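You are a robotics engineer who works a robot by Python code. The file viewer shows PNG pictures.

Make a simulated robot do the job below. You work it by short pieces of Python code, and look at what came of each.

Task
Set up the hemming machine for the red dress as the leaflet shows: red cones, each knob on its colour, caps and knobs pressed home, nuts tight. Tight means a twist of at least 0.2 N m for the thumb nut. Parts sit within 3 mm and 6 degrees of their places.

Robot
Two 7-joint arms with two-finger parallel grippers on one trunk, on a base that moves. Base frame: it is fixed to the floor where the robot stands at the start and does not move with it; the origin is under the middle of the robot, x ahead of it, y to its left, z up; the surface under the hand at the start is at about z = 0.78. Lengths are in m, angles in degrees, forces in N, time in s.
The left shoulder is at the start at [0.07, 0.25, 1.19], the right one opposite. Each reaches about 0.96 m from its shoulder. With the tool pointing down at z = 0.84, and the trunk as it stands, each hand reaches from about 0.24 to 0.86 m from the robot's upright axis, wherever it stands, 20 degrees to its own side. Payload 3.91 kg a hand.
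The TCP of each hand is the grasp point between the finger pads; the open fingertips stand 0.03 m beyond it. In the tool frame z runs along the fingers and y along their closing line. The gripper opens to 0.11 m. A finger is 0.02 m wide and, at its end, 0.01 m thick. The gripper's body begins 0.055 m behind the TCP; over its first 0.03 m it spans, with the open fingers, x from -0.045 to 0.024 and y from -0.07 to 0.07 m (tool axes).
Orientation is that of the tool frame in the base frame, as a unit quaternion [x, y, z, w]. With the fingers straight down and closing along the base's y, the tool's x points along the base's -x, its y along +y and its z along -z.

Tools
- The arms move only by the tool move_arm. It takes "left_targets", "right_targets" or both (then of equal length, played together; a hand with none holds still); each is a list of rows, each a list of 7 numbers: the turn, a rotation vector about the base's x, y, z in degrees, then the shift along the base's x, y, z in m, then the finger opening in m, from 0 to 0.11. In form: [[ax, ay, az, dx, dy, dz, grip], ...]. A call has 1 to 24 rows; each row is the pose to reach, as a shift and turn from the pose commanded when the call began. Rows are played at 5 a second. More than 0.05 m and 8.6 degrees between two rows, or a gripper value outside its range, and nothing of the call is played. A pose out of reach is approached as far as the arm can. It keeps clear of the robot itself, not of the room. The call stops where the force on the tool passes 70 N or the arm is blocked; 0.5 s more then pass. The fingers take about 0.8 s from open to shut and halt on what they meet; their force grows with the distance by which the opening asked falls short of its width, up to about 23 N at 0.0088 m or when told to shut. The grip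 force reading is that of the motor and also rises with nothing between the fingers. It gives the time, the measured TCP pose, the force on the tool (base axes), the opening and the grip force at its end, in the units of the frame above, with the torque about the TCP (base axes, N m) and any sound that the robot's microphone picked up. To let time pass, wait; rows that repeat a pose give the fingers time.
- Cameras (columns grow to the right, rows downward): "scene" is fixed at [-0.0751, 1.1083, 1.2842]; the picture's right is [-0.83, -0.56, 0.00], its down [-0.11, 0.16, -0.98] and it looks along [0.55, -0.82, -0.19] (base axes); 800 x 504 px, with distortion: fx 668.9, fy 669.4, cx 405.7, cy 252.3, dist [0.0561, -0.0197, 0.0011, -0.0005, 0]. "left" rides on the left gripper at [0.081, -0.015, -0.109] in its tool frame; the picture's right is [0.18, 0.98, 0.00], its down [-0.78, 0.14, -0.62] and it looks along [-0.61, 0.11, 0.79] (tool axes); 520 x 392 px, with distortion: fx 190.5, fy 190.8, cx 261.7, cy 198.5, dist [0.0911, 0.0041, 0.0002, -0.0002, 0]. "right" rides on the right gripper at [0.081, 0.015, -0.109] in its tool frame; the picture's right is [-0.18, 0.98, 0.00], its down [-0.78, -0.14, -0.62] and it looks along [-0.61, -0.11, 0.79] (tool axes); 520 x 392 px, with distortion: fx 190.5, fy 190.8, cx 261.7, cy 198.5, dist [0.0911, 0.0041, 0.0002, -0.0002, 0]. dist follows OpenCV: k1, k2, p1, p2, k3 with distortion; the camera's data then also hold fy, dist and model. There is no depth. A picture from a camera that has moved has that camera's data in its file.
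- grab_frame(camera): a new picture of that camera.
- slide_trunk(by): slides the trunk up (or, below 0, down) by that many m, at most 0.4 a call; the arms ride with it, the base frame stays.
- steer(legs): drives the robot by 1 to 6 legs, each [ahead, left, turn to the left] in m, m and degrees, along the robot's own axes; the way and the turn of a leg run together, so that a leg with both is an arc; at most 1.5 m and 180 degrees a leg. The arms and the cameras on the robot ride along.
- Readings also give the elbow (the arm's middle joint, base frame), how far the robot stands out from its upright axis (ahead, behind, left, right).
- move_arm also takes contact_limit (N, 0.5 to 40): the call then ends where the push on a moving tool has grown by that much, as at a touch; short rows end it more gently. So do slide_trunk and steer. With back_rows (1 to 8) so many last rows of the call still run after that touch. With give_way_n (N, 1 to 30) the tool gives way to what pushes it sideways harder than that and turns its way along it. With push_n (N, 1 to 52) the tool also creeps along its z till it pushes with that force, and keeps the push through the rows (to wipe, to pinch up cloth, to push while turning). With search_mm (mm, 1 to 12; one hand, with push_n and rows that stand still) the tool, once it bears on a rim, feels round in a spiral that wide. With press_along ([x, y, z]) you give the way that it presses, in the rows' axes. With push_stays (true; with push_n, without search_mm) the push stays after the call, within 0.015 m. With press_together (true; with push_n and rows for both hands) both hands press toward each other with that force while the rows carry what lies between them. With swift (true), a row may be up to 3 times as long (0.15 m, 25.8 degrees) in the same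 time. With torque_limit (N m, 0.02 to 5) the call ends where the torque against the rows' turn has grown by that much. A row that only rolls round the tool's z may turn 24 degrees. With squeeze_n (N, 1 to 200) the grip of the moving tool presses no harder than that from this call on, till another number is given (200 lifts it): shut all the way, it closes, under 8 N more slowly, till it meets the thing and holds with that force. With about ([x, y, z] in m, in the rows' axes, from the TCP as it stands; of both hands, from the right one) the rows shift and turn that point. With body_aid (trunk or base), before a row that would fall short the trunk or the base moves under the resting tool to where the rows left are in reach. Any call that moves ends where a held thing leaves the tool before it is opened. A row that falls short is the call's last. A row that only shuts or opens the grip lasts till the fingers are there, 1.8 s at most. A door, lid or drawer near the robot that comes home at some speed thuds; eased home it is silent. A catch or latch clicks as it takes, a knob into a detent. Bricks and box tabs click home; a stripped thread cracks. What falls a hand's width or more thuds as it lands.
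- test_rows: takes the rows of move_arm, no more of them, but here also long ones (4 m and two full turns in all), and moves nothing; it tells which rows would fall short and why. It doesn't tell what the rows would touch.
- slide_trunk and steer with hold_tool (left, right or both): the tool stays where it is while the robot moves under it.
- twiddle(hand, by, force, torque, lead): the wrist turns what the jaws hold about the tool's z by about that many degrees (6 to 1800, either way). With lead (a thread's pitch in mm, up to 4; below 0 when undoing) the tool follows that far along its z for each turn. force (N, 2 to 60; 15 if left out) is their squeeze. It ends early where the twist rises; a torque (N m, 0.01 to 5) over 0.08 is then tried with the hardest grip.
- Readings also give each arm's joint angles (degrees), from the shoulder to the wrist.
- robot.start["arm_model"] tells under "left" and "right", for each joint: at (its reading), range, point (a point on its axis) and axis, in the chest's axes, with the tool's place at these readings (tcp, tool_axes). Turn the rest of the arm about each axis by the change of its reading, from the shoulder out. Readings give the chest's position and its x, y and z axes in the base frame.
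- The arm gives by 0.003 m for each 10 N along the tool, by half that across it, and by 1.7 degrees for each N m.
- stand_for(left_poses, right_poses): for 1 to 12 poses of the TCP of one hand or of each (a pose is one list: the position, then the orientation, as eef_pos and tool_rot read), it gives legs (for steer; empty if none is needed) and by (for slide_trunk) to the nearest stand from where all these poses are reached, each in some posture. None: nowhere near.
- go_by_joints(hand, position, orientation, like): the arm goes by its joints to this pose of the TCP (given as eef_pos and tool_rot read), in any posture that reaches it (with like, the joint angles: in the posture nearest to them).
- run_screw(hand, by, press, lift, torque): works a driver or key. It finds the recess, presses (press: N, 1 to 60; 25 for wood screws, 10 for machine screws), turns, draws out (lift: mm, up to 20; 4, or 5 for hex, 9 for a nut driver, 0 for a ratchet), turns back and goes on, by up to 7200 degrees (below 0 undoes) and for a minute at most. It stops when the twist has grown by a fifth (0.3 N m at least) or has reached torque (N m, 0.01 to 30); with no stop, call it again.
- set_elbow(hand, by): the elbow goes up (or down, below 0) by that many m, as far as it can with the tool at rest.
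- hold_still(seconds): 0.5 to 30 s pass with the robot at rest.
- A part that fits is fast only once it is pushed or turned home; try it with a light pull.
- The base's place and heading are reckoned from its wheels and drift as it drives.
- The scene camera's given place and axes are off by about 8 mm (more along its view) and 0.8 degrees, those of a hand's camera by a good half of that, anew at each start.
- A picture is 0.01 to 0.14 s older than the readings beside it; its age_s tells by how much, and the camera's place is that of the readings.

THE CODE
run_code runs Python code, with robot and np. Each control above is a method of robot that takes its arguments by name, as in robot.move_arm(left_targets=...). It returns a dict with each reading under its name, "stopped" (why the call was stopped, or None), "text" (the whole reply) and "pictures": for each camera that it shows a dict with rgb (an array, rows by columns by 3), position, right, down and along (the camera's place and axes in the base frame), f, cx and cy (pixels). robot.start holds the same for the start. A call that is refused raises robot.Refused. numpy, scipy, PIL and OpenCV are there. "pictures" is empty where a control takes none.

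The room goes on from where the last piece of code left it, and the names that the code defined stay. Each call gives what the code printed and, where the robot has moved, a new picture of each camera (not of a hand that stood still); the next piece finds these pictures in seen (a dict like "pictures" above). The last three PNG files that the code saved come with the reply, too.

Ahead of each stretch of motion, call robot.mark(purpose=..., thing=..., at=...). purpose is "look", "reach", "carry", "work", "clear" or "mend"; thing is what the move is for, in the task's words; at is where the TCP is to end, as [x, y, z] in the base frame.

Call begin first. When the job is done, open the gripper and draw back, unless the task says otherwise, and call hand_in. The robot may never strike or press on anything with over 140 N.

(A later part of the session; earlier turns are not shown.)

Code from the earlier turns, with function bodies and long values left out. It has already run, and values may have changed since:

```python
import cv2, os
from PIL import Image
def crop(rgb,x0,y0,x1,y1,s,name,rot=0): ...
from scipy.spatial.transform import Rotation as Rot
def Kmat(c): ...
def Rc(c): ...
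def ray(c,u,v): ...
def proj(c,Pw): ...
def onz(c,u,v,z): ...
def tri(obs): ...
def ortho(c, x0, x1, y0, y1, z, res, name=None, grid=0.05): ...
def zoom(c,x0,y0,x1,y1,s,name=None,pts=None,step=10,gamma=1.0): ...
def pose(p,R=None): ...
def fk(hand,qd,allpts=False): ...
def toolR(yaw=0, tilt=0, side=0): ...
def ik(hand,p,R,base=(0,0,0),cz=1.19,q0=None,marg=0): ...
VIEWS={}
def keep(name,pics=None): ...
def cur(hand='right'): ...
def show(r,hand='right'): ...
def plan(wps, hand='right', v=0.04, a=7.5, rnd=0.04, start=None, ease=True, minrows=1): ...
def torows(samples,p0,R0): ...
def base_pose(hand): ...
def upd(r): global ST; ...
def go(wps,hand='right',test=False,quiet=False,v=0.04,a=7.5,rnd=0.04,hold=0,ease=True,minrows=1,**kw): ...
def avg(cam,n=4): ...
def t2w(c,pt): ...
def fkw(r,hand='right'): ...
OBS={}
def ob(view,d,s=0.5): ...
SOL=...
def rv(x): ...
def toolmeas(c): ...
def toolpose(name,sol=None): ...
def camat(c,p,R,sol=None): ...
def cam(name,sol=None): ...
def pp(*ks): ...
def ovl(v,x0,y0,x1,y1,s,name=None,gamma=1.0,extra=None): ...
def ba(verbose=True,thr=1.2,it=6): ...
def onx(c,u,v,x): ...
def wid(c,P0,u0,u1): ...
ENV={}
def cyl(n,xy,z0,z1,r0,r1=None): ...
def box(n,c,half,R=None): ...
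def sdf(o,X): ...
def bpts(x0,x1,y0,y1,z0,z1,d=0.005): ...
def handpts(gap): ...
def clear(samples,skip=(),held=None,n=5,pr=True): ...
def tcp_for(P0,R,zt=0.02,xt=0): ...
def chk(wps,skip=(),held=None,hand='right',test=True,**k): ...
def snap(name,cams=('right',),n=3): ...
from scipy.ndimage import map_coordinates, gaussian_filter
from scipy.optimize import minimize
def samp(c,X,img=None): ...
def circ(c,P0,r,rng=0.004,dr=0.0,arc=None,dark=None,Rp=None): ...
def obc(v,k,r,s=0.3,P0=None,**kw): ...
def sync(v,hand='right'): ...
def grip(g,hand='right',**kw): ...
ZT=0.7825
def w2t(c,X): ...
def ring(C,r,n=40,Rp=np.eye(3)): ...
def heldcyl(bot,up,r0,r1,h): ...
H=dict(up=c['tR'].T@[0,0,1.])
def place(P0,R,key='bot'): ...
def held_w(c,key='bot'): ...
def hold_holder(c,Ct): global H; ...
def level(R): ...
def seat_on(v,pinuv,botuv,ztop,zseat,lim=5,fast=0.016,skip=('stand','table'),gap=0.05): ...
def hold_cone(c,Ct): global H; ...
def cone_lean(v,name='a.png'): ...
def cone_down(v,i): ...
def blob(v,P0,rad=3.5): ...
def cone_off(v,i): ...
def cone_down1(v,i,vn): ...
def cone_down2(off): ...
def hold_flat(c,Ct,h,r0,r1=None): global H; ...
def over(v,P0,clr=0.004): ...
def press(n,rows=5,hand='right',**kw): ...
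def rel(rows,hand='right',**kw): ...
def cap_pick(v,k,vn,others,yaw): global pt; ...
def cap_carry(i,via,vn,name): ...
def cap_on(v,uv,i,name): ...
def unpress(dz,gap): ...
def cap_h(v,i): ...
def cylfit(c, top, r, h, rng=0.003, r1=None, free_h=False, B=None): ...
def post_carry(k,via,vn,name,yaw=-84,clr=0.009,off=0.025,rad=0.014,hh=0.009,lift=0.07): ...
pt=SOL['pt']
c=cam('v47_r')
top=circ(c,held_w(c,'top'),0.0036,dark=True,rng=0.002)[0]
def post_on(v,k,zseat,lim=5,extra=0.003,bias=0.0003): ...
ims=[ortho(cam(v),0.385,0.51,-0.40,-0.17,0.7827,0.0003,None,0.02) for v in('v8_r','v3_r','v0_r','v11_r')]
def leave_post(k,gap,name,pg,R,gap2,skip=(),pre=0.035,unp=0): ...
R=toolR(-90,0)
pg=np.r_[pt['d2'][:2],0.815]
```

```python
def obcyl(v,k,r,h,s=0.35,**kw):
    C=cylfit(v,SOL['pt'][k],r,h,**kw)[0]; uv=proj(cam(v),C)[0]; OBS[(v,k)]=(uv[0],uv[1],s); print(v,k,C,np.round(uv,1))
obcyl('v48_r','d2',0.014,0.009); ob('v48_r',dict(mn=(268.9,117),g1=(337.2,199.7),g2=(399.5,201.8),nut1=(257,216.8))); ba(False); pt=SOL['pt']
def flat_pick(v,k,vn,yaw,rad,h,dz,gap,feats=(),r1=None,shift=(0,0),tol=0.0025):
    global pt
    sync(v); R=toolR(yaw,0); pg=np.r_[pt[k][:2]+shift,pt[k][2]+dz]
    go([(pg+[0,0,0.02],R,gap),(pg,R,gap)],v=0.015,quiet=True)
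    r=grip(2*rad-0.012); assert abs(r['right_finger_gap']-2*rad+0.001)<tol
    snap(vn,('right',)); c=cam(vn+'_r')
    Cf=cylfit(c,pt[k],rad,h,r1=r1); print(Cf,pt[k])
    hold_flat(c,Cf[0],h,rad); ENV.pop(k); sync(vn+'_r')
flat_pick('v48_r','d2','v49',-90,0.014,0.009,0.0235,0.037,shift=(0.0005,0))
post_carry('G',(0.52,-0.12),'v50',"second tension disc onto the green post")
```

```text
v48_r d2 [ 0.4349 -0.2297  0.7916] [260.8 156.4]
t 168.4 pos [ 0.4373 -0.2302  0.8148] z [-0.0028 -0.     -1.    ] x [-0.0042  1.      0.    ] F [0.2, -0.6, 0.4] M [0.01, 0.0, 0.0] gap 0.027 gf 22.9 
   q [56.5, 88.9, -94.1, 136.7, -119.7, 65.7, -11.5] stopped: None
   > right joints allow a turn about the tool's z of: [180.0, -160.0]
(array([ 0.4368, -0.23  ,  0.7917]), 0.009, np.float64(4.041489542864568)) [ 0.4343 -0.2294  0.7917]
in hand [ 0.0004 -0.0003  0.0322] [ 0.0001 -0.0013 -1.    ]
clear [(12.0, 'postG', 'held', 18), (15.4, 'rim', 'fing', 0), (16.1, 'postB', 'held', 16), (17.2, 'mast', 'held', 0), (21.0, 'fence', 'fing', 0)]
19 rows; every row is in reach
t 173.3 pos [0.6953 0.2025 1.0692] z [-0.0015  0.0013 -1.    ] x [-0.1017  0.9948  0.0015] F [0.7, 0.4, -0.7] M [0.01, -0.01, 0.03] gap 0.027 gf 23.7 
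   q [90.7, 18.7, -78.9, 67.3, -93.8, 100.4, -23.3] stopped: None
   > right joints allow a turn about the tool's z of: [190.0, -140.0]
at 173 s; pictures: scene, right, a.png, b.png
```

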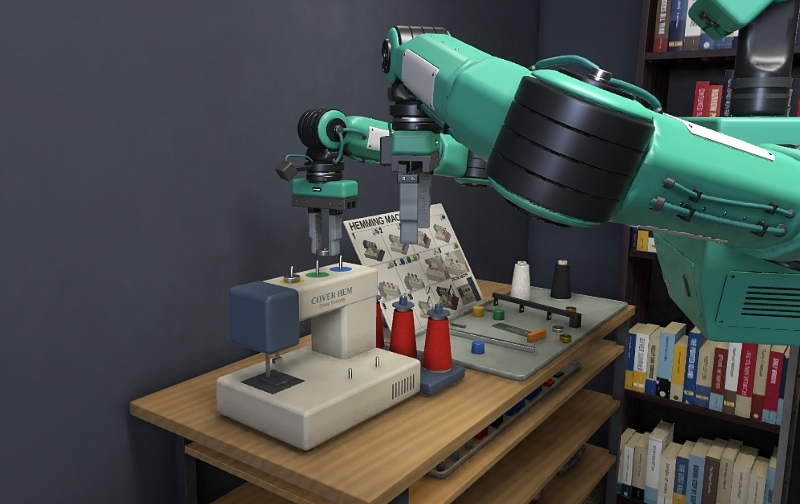

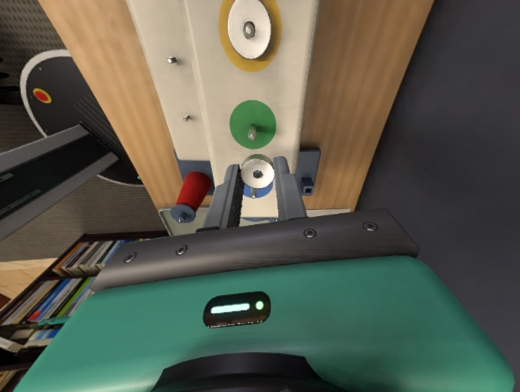

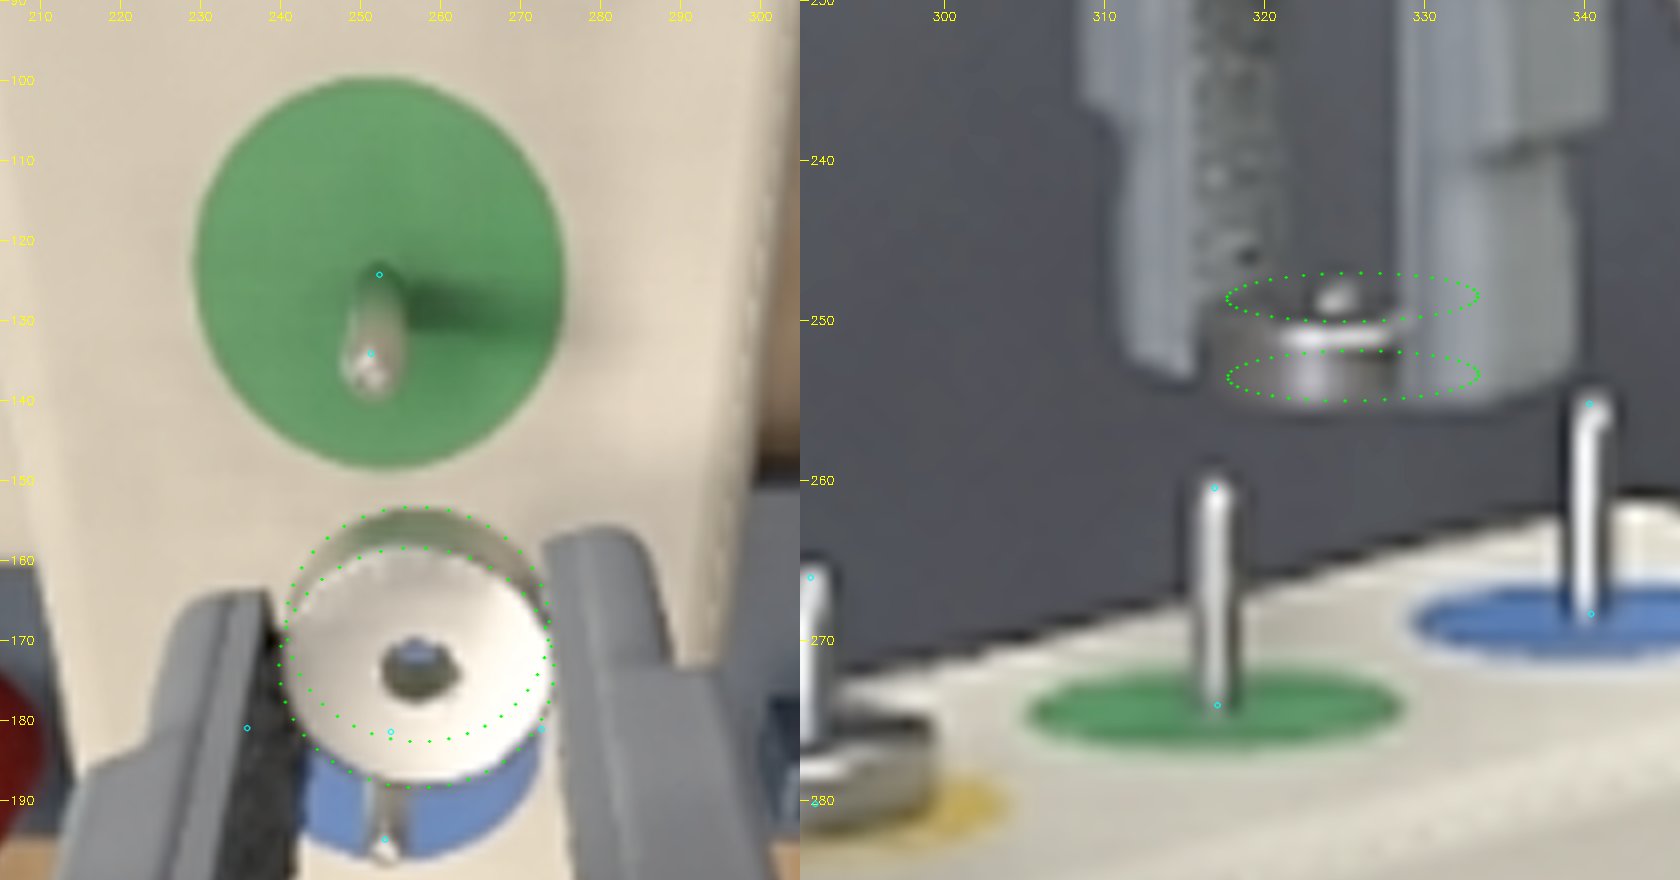

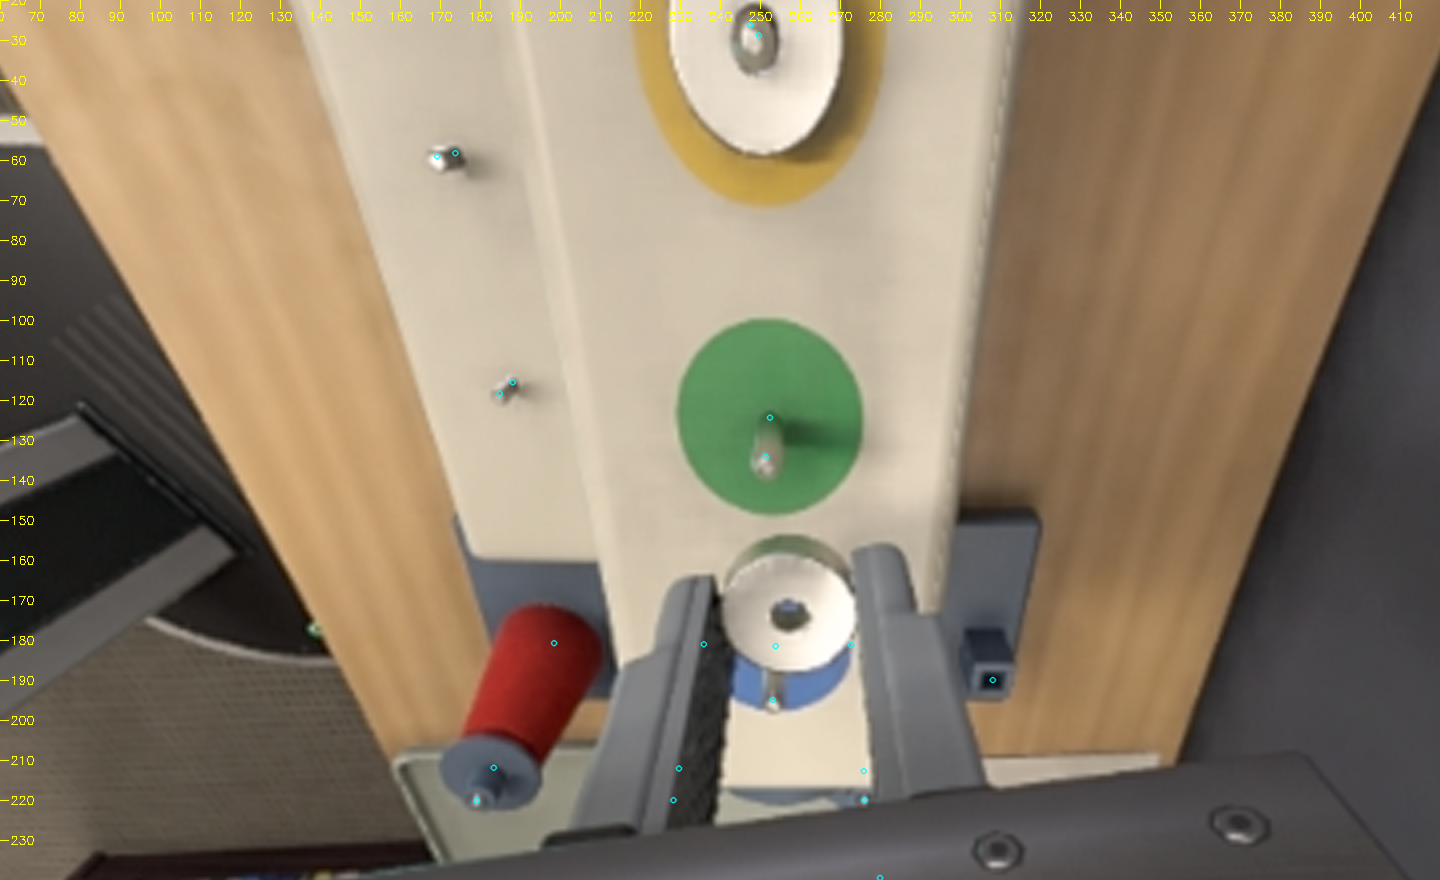

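```python
obc('v50_r','Gb',0.021,s=0.25); obc('v50_r','Yb',0.021,s=0.5,arc=(180,360))
ob('v50_r',dict(Gt=(251.5,136.3,0.4),Bt=(253.2,196,0.7),s2t=(169.4,59.6),s2b=(173.6,59.2),s1t=(184.8,118.8),s1b=(188,116.2),p1t=(179.3,220.2),sock=(308.2,190.2)))
ba(False); pt=SOL['pt']; print(SOL['view']['v50_r']*1000)
def refit_top(v,h,rad=0.0036):
    c=cam(v); top=circ(c,held_w(c,'top'),rad,dark=True,rng=0.002)[0]; t=(top-c['tp'])@c['tR']; print('top in hand shift',(t-H['top'])*1000); H['top']=(H['top']+t)/2; H['bot']=H['top']-H['up']*h
refit_top('v50_r',0.009)
r,seat=post_on('v50_r','G',pt['Gb'][2])
```

```text
v50_r Gb [0.6922 0.2283 1.004 ] r 21.0 sc 10.3 [252.5 126.2]
v50_r Yb [0.6971 0.2882 1.004 ] r 21.0 sc 7.5 [249.9  31.6]
[-0.0082  0.7958 -0.1497 -0.3647 -0.1058  0.2057]
top in hand shift [0.3153 0.2241 0.0004]
post [0.6922 0.2295 1.0289]
shift mm [-2.5053 25.394  -3.5505]
seat [0.6924 0.229  1.0365]
t 177.2 pos [0.6925 0.2291 1.0352] z [-0.0027 -0.003  -1.    ] x [-0.1017  0.9948 -0.0027] F [0.0, -2.2, 0.5] M [-0.06, -0.02, -0.05] gap 0.027 gf 22.9 
   q [88.7, 15.1, -80.4, 63.7, -95.4, 97.8, -23.4] stopped: stopped in row 10 (right hand): the force on the tool changed by as much as was asked; the commanded pose now lies on the row's line, as far along as the tool got
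   > right joints allow a turn about the tool's z of: [200.0, -140.0]
   > stopped in row 10 (right hand): the force on the tool changed by as much as was asked; the commanded pose now lies on the row's line, as far along as the tool got
at 177 s; pictures: scene, right
```

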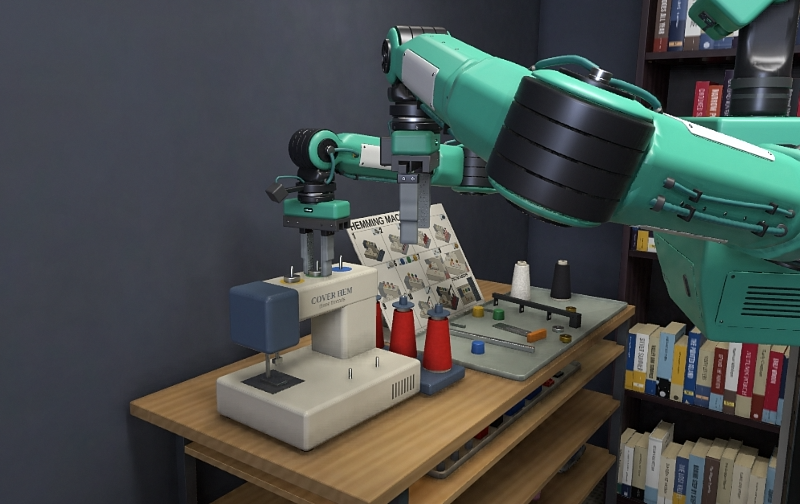

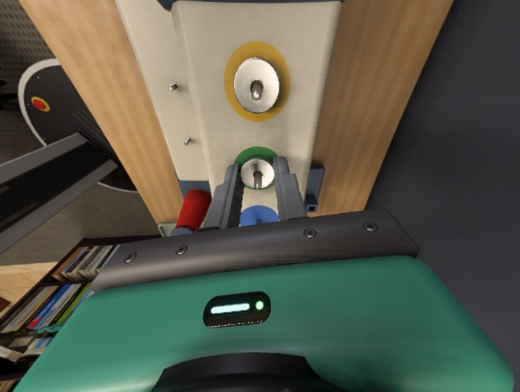

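```python
cyl('DG',pt['Gb'],1.004,1.013,0.014)
R=toolR(-88,0); pg=np.r_[pt['d3'][:2],0.815]
r=leave_post('G',0.04,("second tension disc","third tension disc"),pg,R,0.042)
snap('v51',('right',)); ovl('v51_r',100,30,460,240,4,'a.png',gamma=0.8); print(cylfit('v51_r',pt['d3'],0.014,0.009,rng=0.004),pt['d3'])
```

```text
t 178.0 pos [0.6924 0.2312 1.0356] z [-0.0027 -0.003  -1.    ] x [-0.1017  0.9948 -0.0027] F [-0.5, -0.2, -0.1] M [-0.01, 0.0, 0.02] gap 0.0402 gf 0.0 
   q [88.7, 15.0, -80.4, 63.7, -95.4, 97.9, -23.3] stopped: None
   > right joints allow a turn about the tool's z of: [200.0, -140.0]
clear [(5.1, 'd3', 'fing', 22), (7.3, 'DG', 'fing', 0), (16.7, 'postG', 'fing', 0), (28.0, 'postB', 'fing', 3), (30.5, 'rim', 'fing', 22)]
23 rows; every row is in reach
t 183.8 pos [ 0.4605 -0.3716  0.8498] z [ 0.0028  0.0029 -1.    ] x [-0.0339  0.9994  0.0028] F [-0.5, -0.1, -1.2] M [0.0, -0.03, 0.0] gap 0.0413 gf 0.1 
   q [67.2, 109.3, -101.1, 128.8, -105.9, 59.7, -44.8] stopped: None
   > right joints allow a turn about the tool's z of: [220.0, -130.0]
(array([ 0.459 , -0.3706,  0.7916]), 0.009, np.float64(5.077728419597134)) [ 0.4589 -0.3704  0.7916]
at 184 s; pictures: scene, right, a.png
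```

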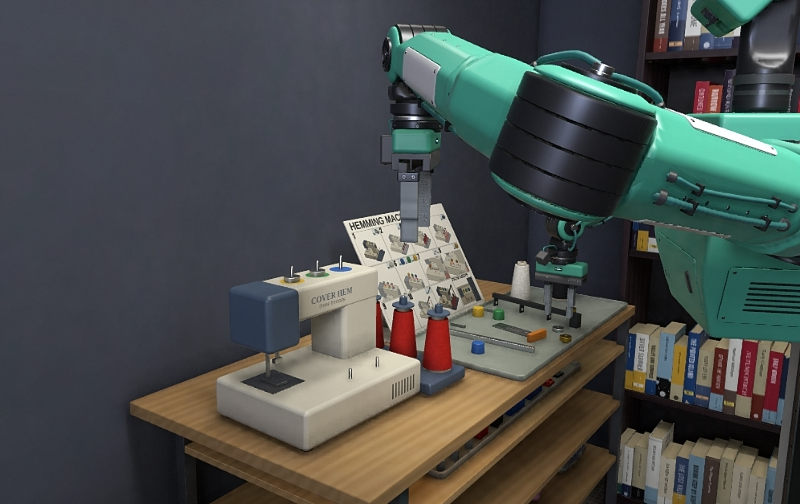

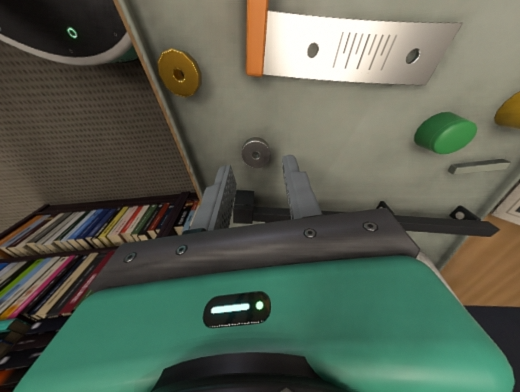

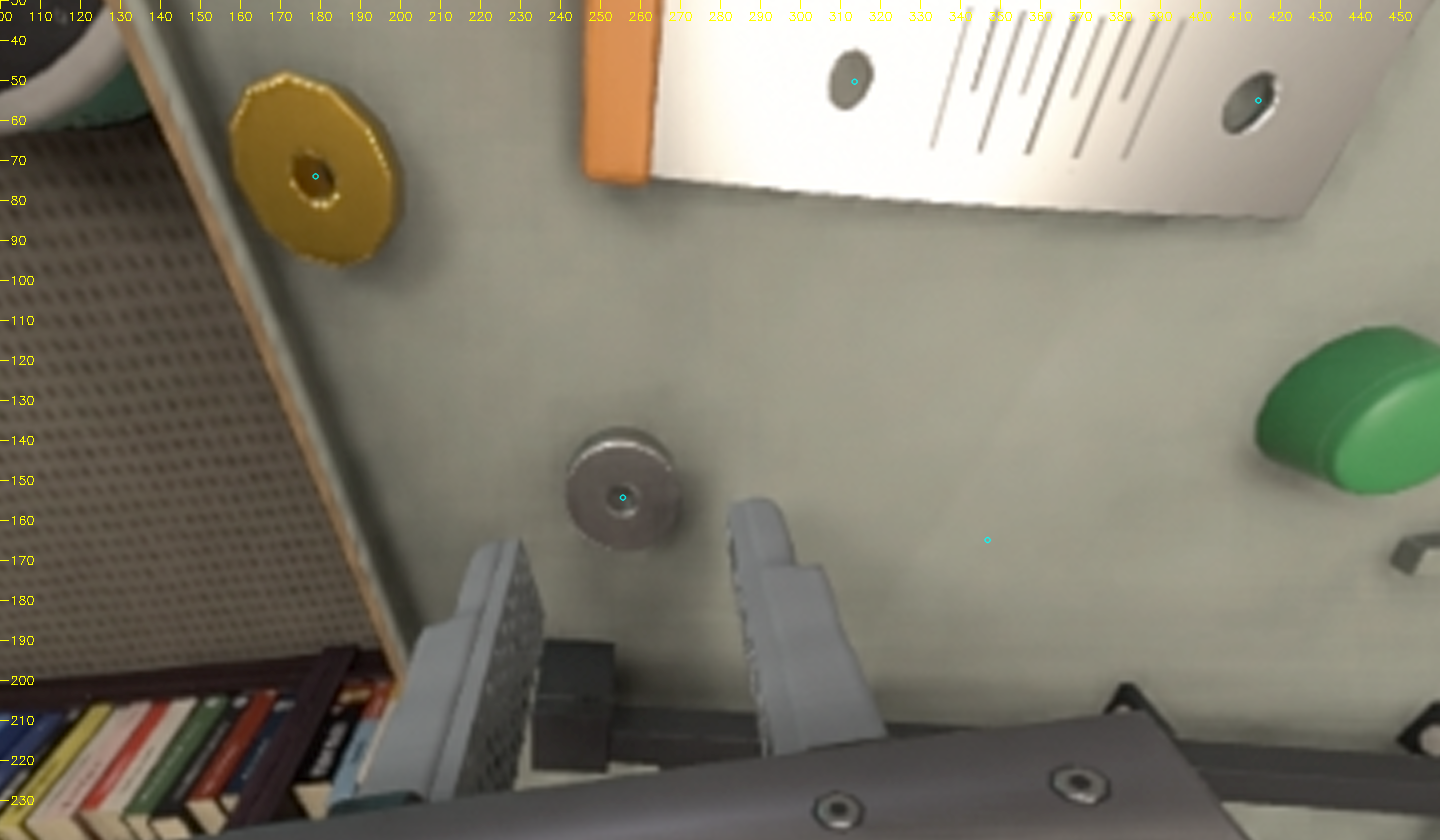

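```python
obcyl('v51_r','d3',0.014,0.009); obc('v51_r','g1',0.0035,dark=True,dr=1); obc('v51_r','g2',0.0035,dr=1,s=0.7); obc('v51_r','nut1',0.0135,dr=1); ba(False); pt=SOL['pt']
flat_pick('v51_r','d3','v52',-88,0.014,0.009,0.0235,0.04)
post_carry('B',(0.55,-0.17),'v53',"third tension disc onto the blue post")
```

```text
v51_r d3 [ 0.459  -0.3706  0.7916] [255.8 154.5]
v51_r g1 [ 0.5106 -0.3028  0.7874] r 3.8 sc 11.6 [312.5  50. ]
v51_r g2 [ 0.5782 -0.3189  0.7871] r 3.8 sc 12.4 [411.8  55.8]
v51_r nut1 [ 0.4161 -0.3019  0.7979] r 13.0 sc 7.2 [178.4  73.9]
t 185.6 pos [ 0.4571 -0.3696  0.8157] z [-0.0014  0.0014 -1.    ] x [-0.0368  0.9993  0.0014] F [-0.1, 1.1, -1.2] M [-0.01, -0.03, 0.02] gap 0.0269 gf 22.8 
   q [64.1, 105.7, -104.4, 126.7, -110.0, 54.5, -41.4] stopped: None
   > right joints allow a turn about the tool's z of: [220.0, -130.0]
(array([ 0.4569, -0.3717,  0.7918]), 0.009, np.float64(4.593010138398885)) [ 0.4591 -0.3705  0.7918]
in hand [-0.0022 -0.0001  0.0325] [ 0.0031 -0.0005 -1.    ]
clear [(12.5, 'postB', 'held', 19), (35.1, 'bar', 'fing', 0), (35.8, 'rim', 'fing', 0), (36.0, 'arm', 'held', 19), (42.2, 'wheel', 'held', 19)]
20 rows; every row is in reach
t 190.6 pos [0.6916 0.1467 1.0723] z [-0.0071  0.0011 -1.    ] x [-0.0974  0.9952  0.0018] F [0.6, -0.5, -0.6] M [-0.02, 0.0, 0.02] gap 0.0269 gf 22.6 
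   q [90.4, 27.0, -78.5, 76.9, -92.2, 101.3, -21.6] stopped: None
   > right joints allow a turn about the tool's z of: [190.0, -150.0]
at 191 s; pictures: scene, right, a.png, b.png
```

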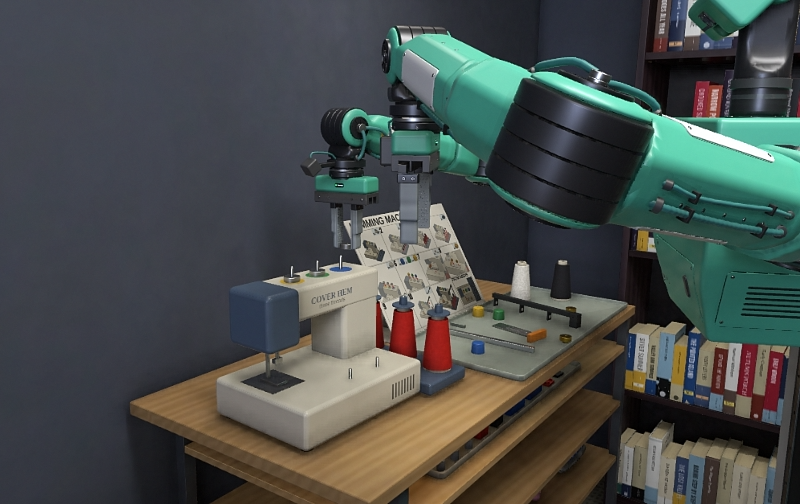

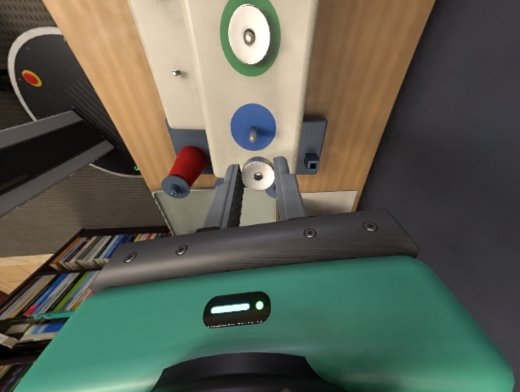

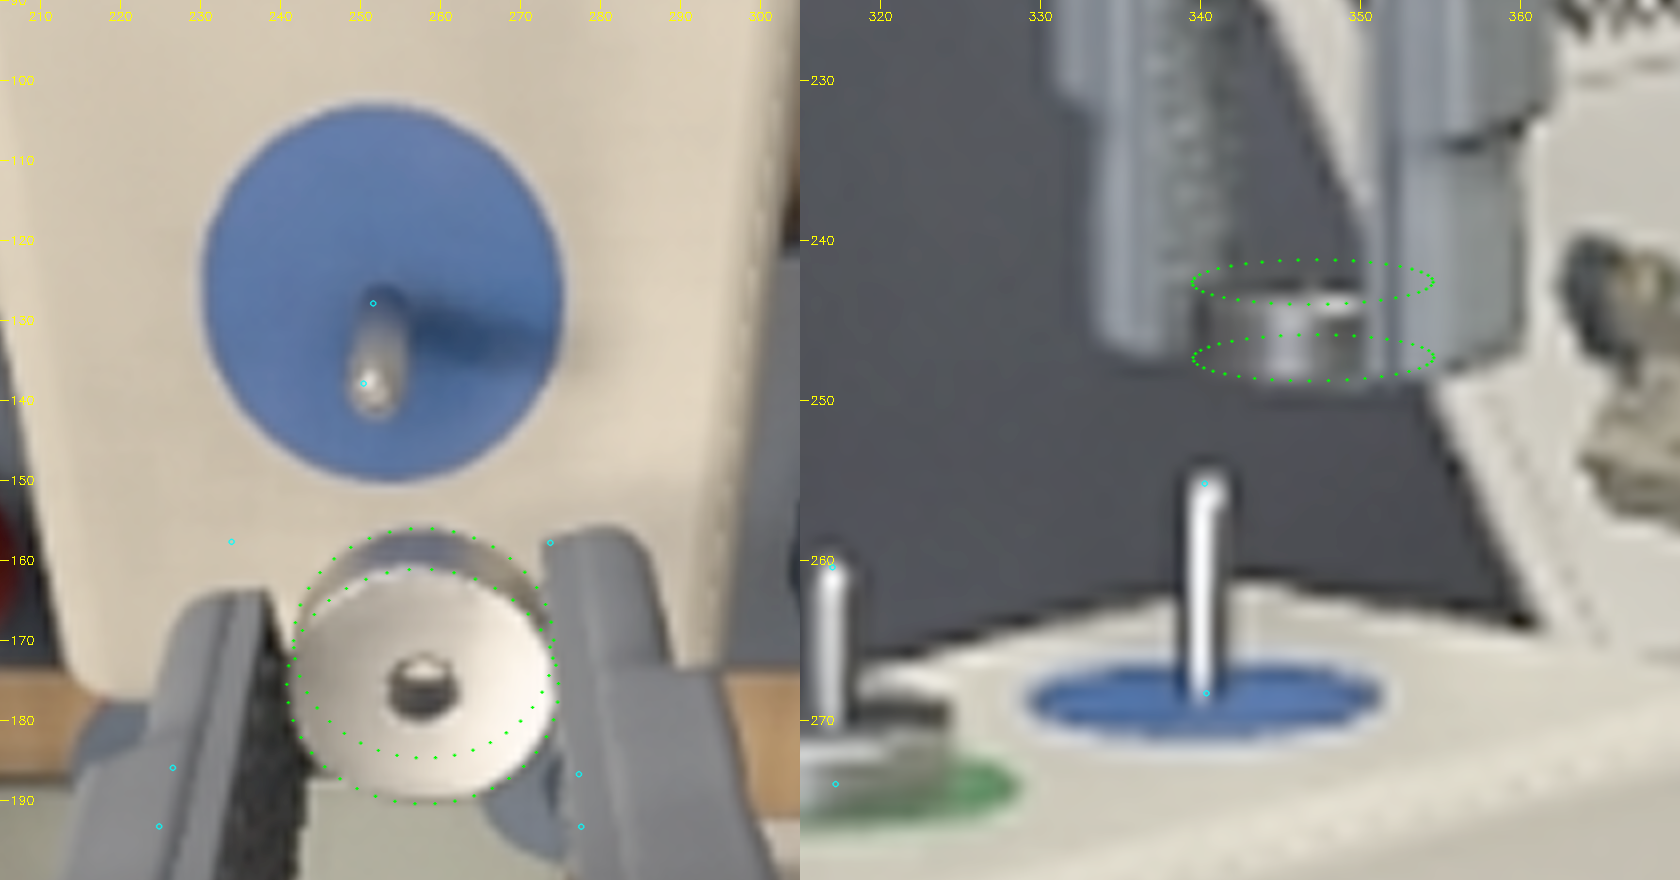

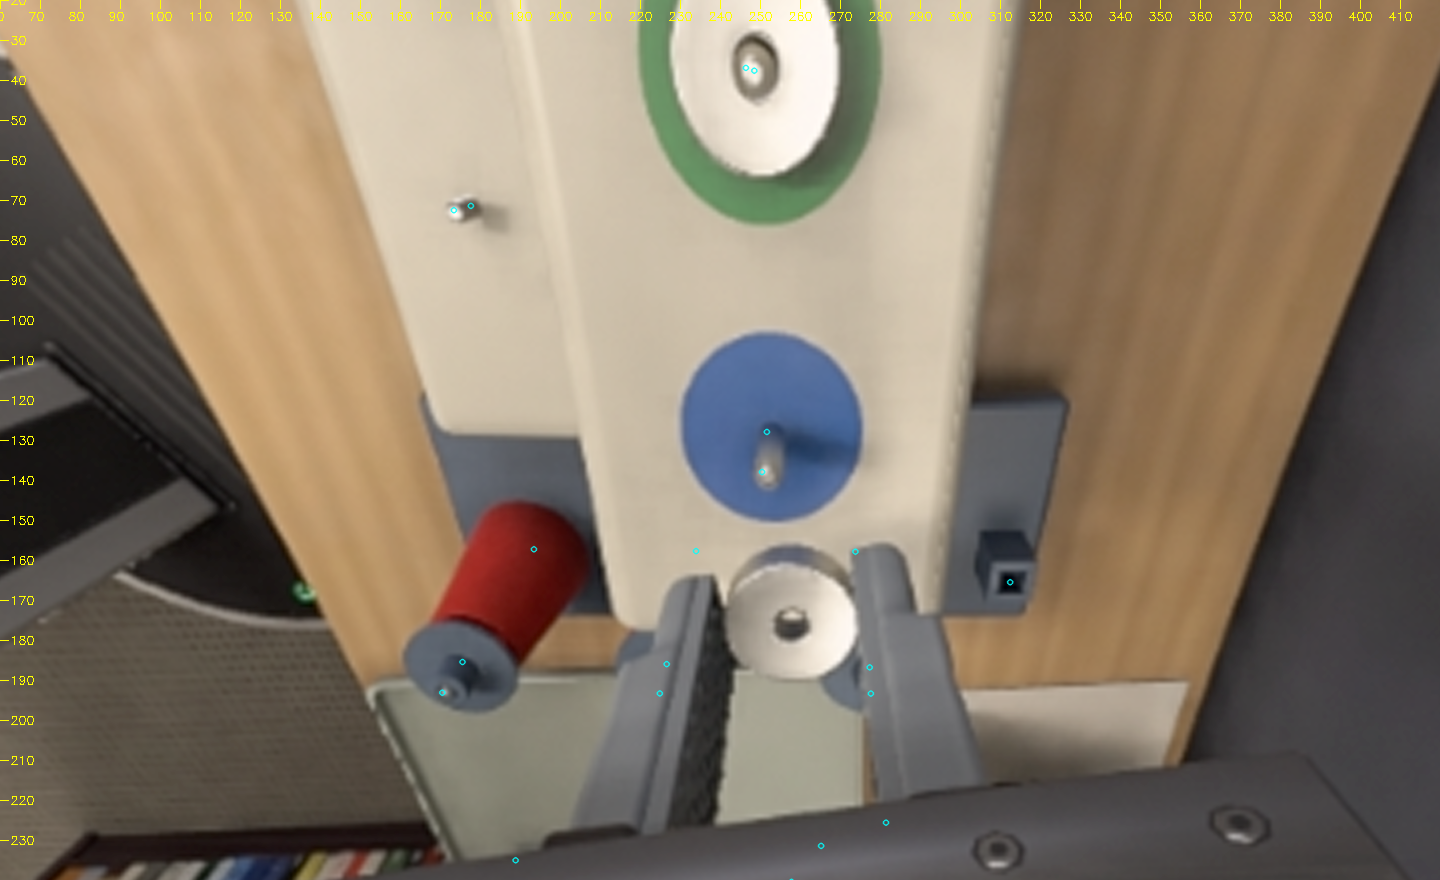

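```python
obc('v53_r','Bb',0.021,s=0.25); obc('v53_r','Gb',0.021,s=0.5,arc=(180,360))
ob('v53_r',dict(Bt=(251.5,138.8,0.4),s1t=(174.1,72.6),s1b=(178.2,71.7),p1t=(171.4,193.2),sock=(312.5,165.8)))
ba(False); pt=SOL['pt']; print(SOL['view']['v53_r']*1000)
refit_top('v53_r',0.009)
r,seat=post_on('v53_r','B',pt['Bb'][2])
def sil_fit(views,xy,h0,r0,r1,z0=0.7827):
    cs=[cam(v) for v in views]; imgs=[gaussian_filter(c['rgb'].astype(float),(0.5,0.5,0)) for c in cs]
    def outline(c,x):
        uv=proj(c,np.vstack([ring([x[0],x[1],z0],x[3],48),ring([x[0],x[1],z0+x[2]],x[4],48)])).astype(np.float32); hull=cv2.convexHull(uv)[:,0].astype(float); hull=np.vstack([hull,hull[:1]])
        s=np.r_[0,np.cumsum(np.linalg.norm(np.diff(hull,axis=0),axis=1))]; t=np.linspace(0,s[-1],80,endpoint=False); Pp=np.stack([np.interp(t,s,hull[:,k]) for k in(0,1)],1)
        T_=np.roll(Pp,-1,0)-np.roll(Pp,1,0); Nn=np.stack([T_[:,1],-T_[:,0]],1); return Pp,Nn/np.linalg.norm(Nn,axis=1)[:,None]
    def sc(x,hp):
        o=0
        for c,im in zip(cs,imgs):
            Pp,Nn=outline(c,x); f=lambda Q: np.stack([map_coordinates(im[...,k],[Q[:,1],Q[:,0]],order=1,mode='nearest') for k in range(3)],1)
            o-=np.sqrt(np.linalg.norm(f(Pp+hp*Nn)-f(Pp-hp*Nn),axis=1)+2).mean()
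        return o
    x=np.array([*xy,h0,r0,r1])
    for hp in(2.5,1.5,0.8): x=minimize(sc,x,args=(hp,),method='Nelder-Mead',options=dict(initial_simplex=np.vstack([x,x+np.eye(5)*0.001]),xatol=2e-5,fatol=1e-4)).x
    return x
KN={}
for k,vs,xy in(('kB',['v19_r','v42_r','v3_r','v1_r','v0_s'],(0.551,-0.128)),('kG',['v8_r','v51_r','v23_r','v1_r'],(0.619,-0.378)),('kY',['v8_r','v23_r','v1_r','v48_r'],(0.673,-0.371))):
    KN[k]=sil_fit(vs,xy,0.026,0.0145,0.0135); print(k,KN[k])
```

```text
v53_r Bb [0.6884 0.1689 1.0043] r 21.0 sc 10.3 [252.9 128.7]
v53_r Gb [0.6933 0.2288 1.0044] r 21.0 sc 10.3 [250.   38.1]
[-0.7963  0.3977 -0.0791 -0.0478  0.0816  0.2007]
top in hand shift [0.8712 0.2337 0.0004]
post [0.6876 0.1697 1.0291]
shift mm [-3.0771 24.3535 -6.0886]
seat [0.6874 0.1713 1.037 ]
t 194.5 pos [0.6873 0.1704 1.0358] z [-0.0003  0.0056 -1.    ] x [-0.0974  0.9952  0.0056] F [0.8, 0.5, 0.3] M [-0.02, 0.0, 0.0] gap 0.0269 gf 22.8 
   q [88.0, 24.3, -79.8, 75.2, -94.3, 98.1, -21.0] stopped: stopped in row 10 (right hand): the force on the tool changed by as much as was asked; the commanded pose now lies on the row's line, as far along as the tool got
   > right joints allow a turn about the tool's z of: [190.0, -150.0]
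   > stopped in row 10 (right hand): the force on the tool changed by as much as was asked; the commanded pose now lies on the row's line, as far along as the tool got
kB [ 0.5493 -0.129   0.0209  0.0146  0.0132]
kG [ 0.6181 -0.3783  0.0213  0.0144  0.0132]
kY [ 0.6717 -0.3707  0.0219  0.0145  0.0129]
at 194 s; pictures: scene, right
```

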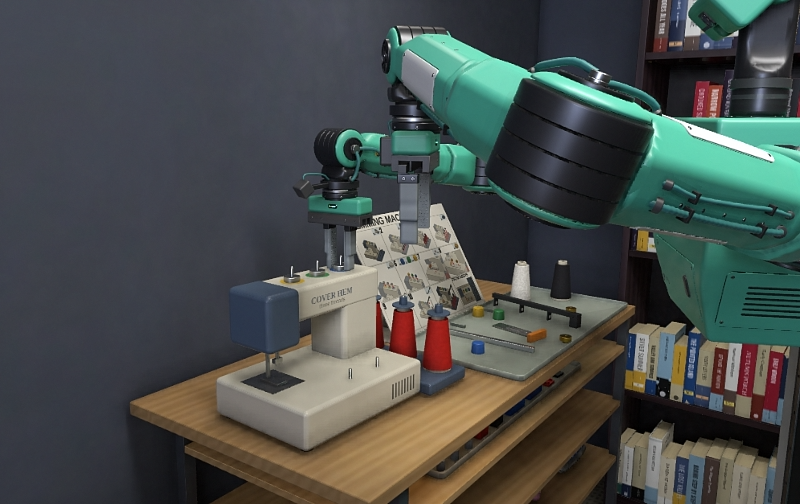

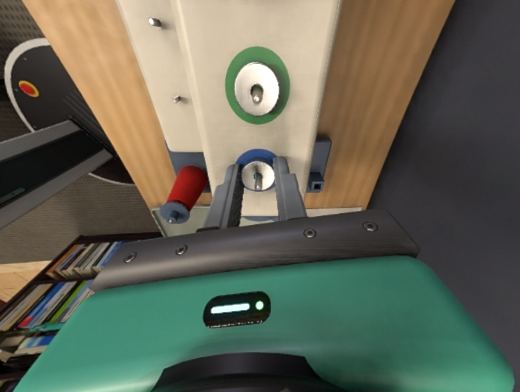

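```python
cyl('DB',pt['Bb'],1.004,1.013,0.014)
KH=0.0215
for k in KN: SOL['pt'][k]=np.r_[KN[k][:2],0.7827+KH]; cyl(k,KN[k],ZT,0.805,0.0146,0.0132)
pt=SOL['pt']
R=toolR(-86,0); pg=np.r_[pt['kB'][:2],0.817]
r=leave_post('B',0.04,("third tension disc","blue knob"),pg,R,0.044,pre=0.04)
def knob_see(v,k):
    C=cylfit(v,pt[k],0.0131,KH,r1=0.0145,rng=0.004); print(C,pt[k]); SOL['pt'][k]=C[0]
    ovl(v+'',160,80,360,220,6,'a.png',gamma=0.8,extra=np.vstack([ring(C[0],0.0131),ring(C[0]-[0,0,KH],0.0145)]))
snap('v54',('right',)); knob_see('v54_r','kB')
```

```text
t 195.1 pos [0.6872 0.1706 1.0367] z [-0.0016  0.0042 -1.    ] x [-0.0974  0.9952  0.0043] F [-0.3, 0.1, 0.5] M [0.0, 0.0, 0.03] gap 0.0398 gf 0.0 
   q [88.0, 24.4, -79.8, 75.2, -94.2, 98.2, -21.0] stopped: None
   > right joints allow a turn about the tool's z of: [190.0, -150.0]
clear [(5.8, 'kB', 'fing', 14), (8.3, 'DB', 'fing', 0), (17.0, 'postB', 'fing', 0), (35.8, 'DG', 'fing', 0), (43.3, 'wheel', 'fing', 0)]
15 rows; every row is in reach
t 198.9 pos [ 0.5499 -0.1287  0.8548] z [ 0.0045 -0.0069 -1.    ] x [-0.0721  0.9974 -0.0072] F [-0.4, 0.1, -0.6] M [0.0, -0.02, 0.0] gap 0.0438 gf 0.0 
   q [66.0, 70.0, -85.6, 121.8, -107.1, 79.1, -16.7] stopped: None
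   > right joints allow a turn about the tool's z of: [190.0, -150.0]
(array([ 0.5491, -0.1295,  0.8042]), 0.0215, np.float64(6.9354897042500525)) [ 0.5493 -0.129   0.8042]
at 199 s; pictures: scene, right, a.png
```

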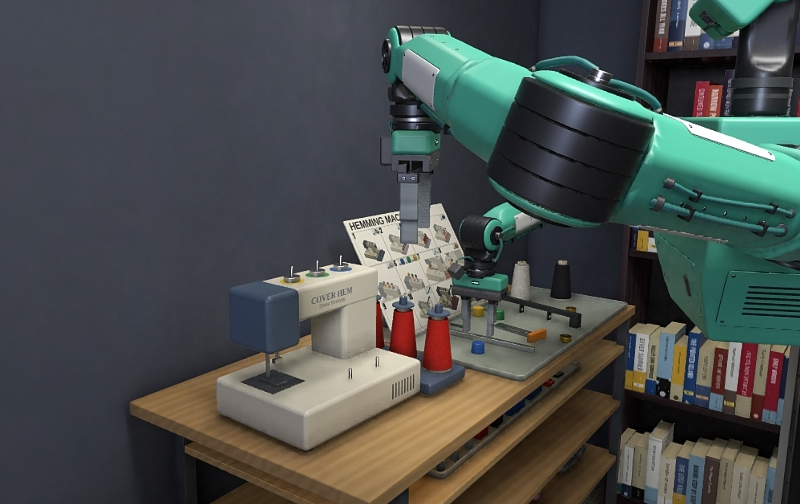

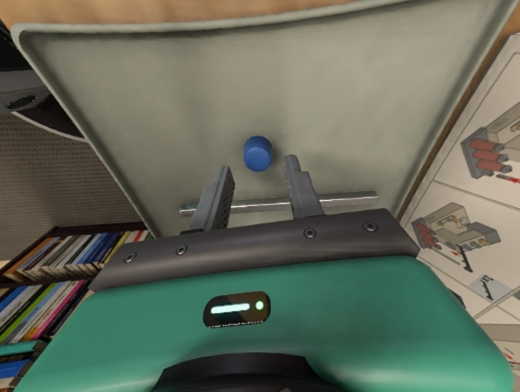

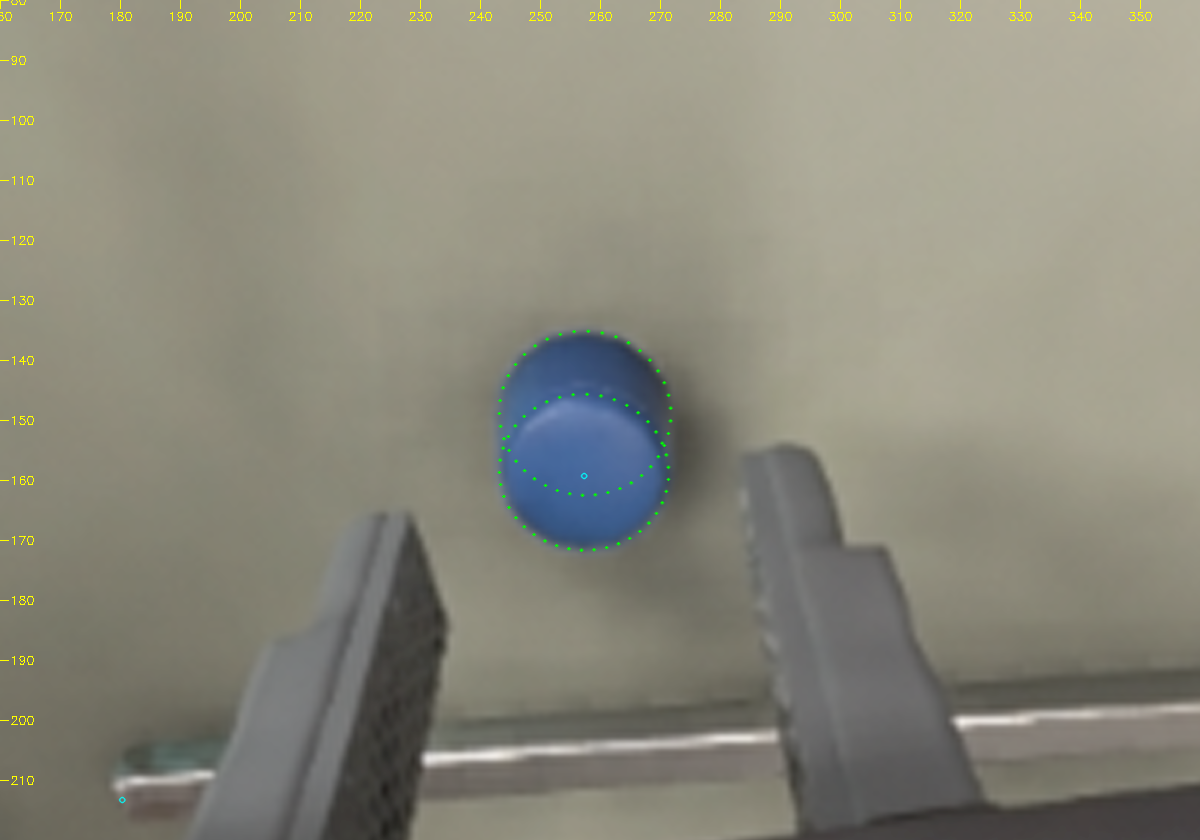

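```python
def knob_pick(v,k,vn,yaw,gap=0.042):
    sync(v); R=toolR(yaw,0); pg=np.r_[pt[k][:2],0.817]
    go([(pg+[0,0,0.025],R,gap),(pg,R,gap)],v=0.016,quiet=True)
    r=grip(0.016); assert abs(r['right_finger_gap']-0.028)<0.002
    snap(vn,('right',)); c=cam(vn+'_r')
    Cf=cylfit(c,pt[k],0.0131,KH,r1=0.0145); print(Cf,pt[k])
    hold_flat(c,Cf[0],KH,0.0146); ENV.pop(k); sync(vn+'_r')
knob_pick('v54_r','kB','v55',-86)
post_carry('B',(0.60,-0.06),'v56',"blue knob onto the blue post",clr=0.010,rad=0.0145,lift=0.11)
```

```text
t 200.7 pos [ 0.5497 -0.1294  0.8179] z [ 0.  0. -1.] x [-0.0721  0.9974  0.    ] F [-0.8, 0.1, 0.2] M [0.04, 0.01, 0.0] gap 0.0282 gf 22.8 
   q [62.3, 68.8, -87.1, 119.3, -110.5, 75.1, -16.9] stopped: None
   > right joints allow a turn about the tool's z of: [190.0, -150.0]
(array([ 0.5496, -0.1301,  0.8042]), 0.0215, np.float64(6.838436122882564)) [ 0.5491 -0.1295  0.8042]
in hand [-0.0006  0.0001  0.0355] [ 0.0006 -0.0008 -1.    ]
clear [(13.2, 'postB', 'held', 14), (26.1, 'DB', 'held', 14), (37.1, 'arm', 'held', 14), (43.0, 'wheel', 'held', 14), (46.2, 'mast', 'held', 0)]
15 rows; every row is in reach
t 204.8 pos [0.6894 0.1465 1.075 ] z [-0.0044  0.004  -1.    ] x [-0.0974  0.9952  0.0044] F [-0.4, -0.3, 0.9] M [0.01, 0.01, -0.01] gap 0.0282 gf 23.0 
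   q [90.9, 27.2, -78.1, 77.2, -91.9, 101.9, -21.4] stopped: None
   > right joints allow a turn about the tool's z of: [190.0, -150.0]
at 205 s; pictures: scene, right, a.png, b.png
```

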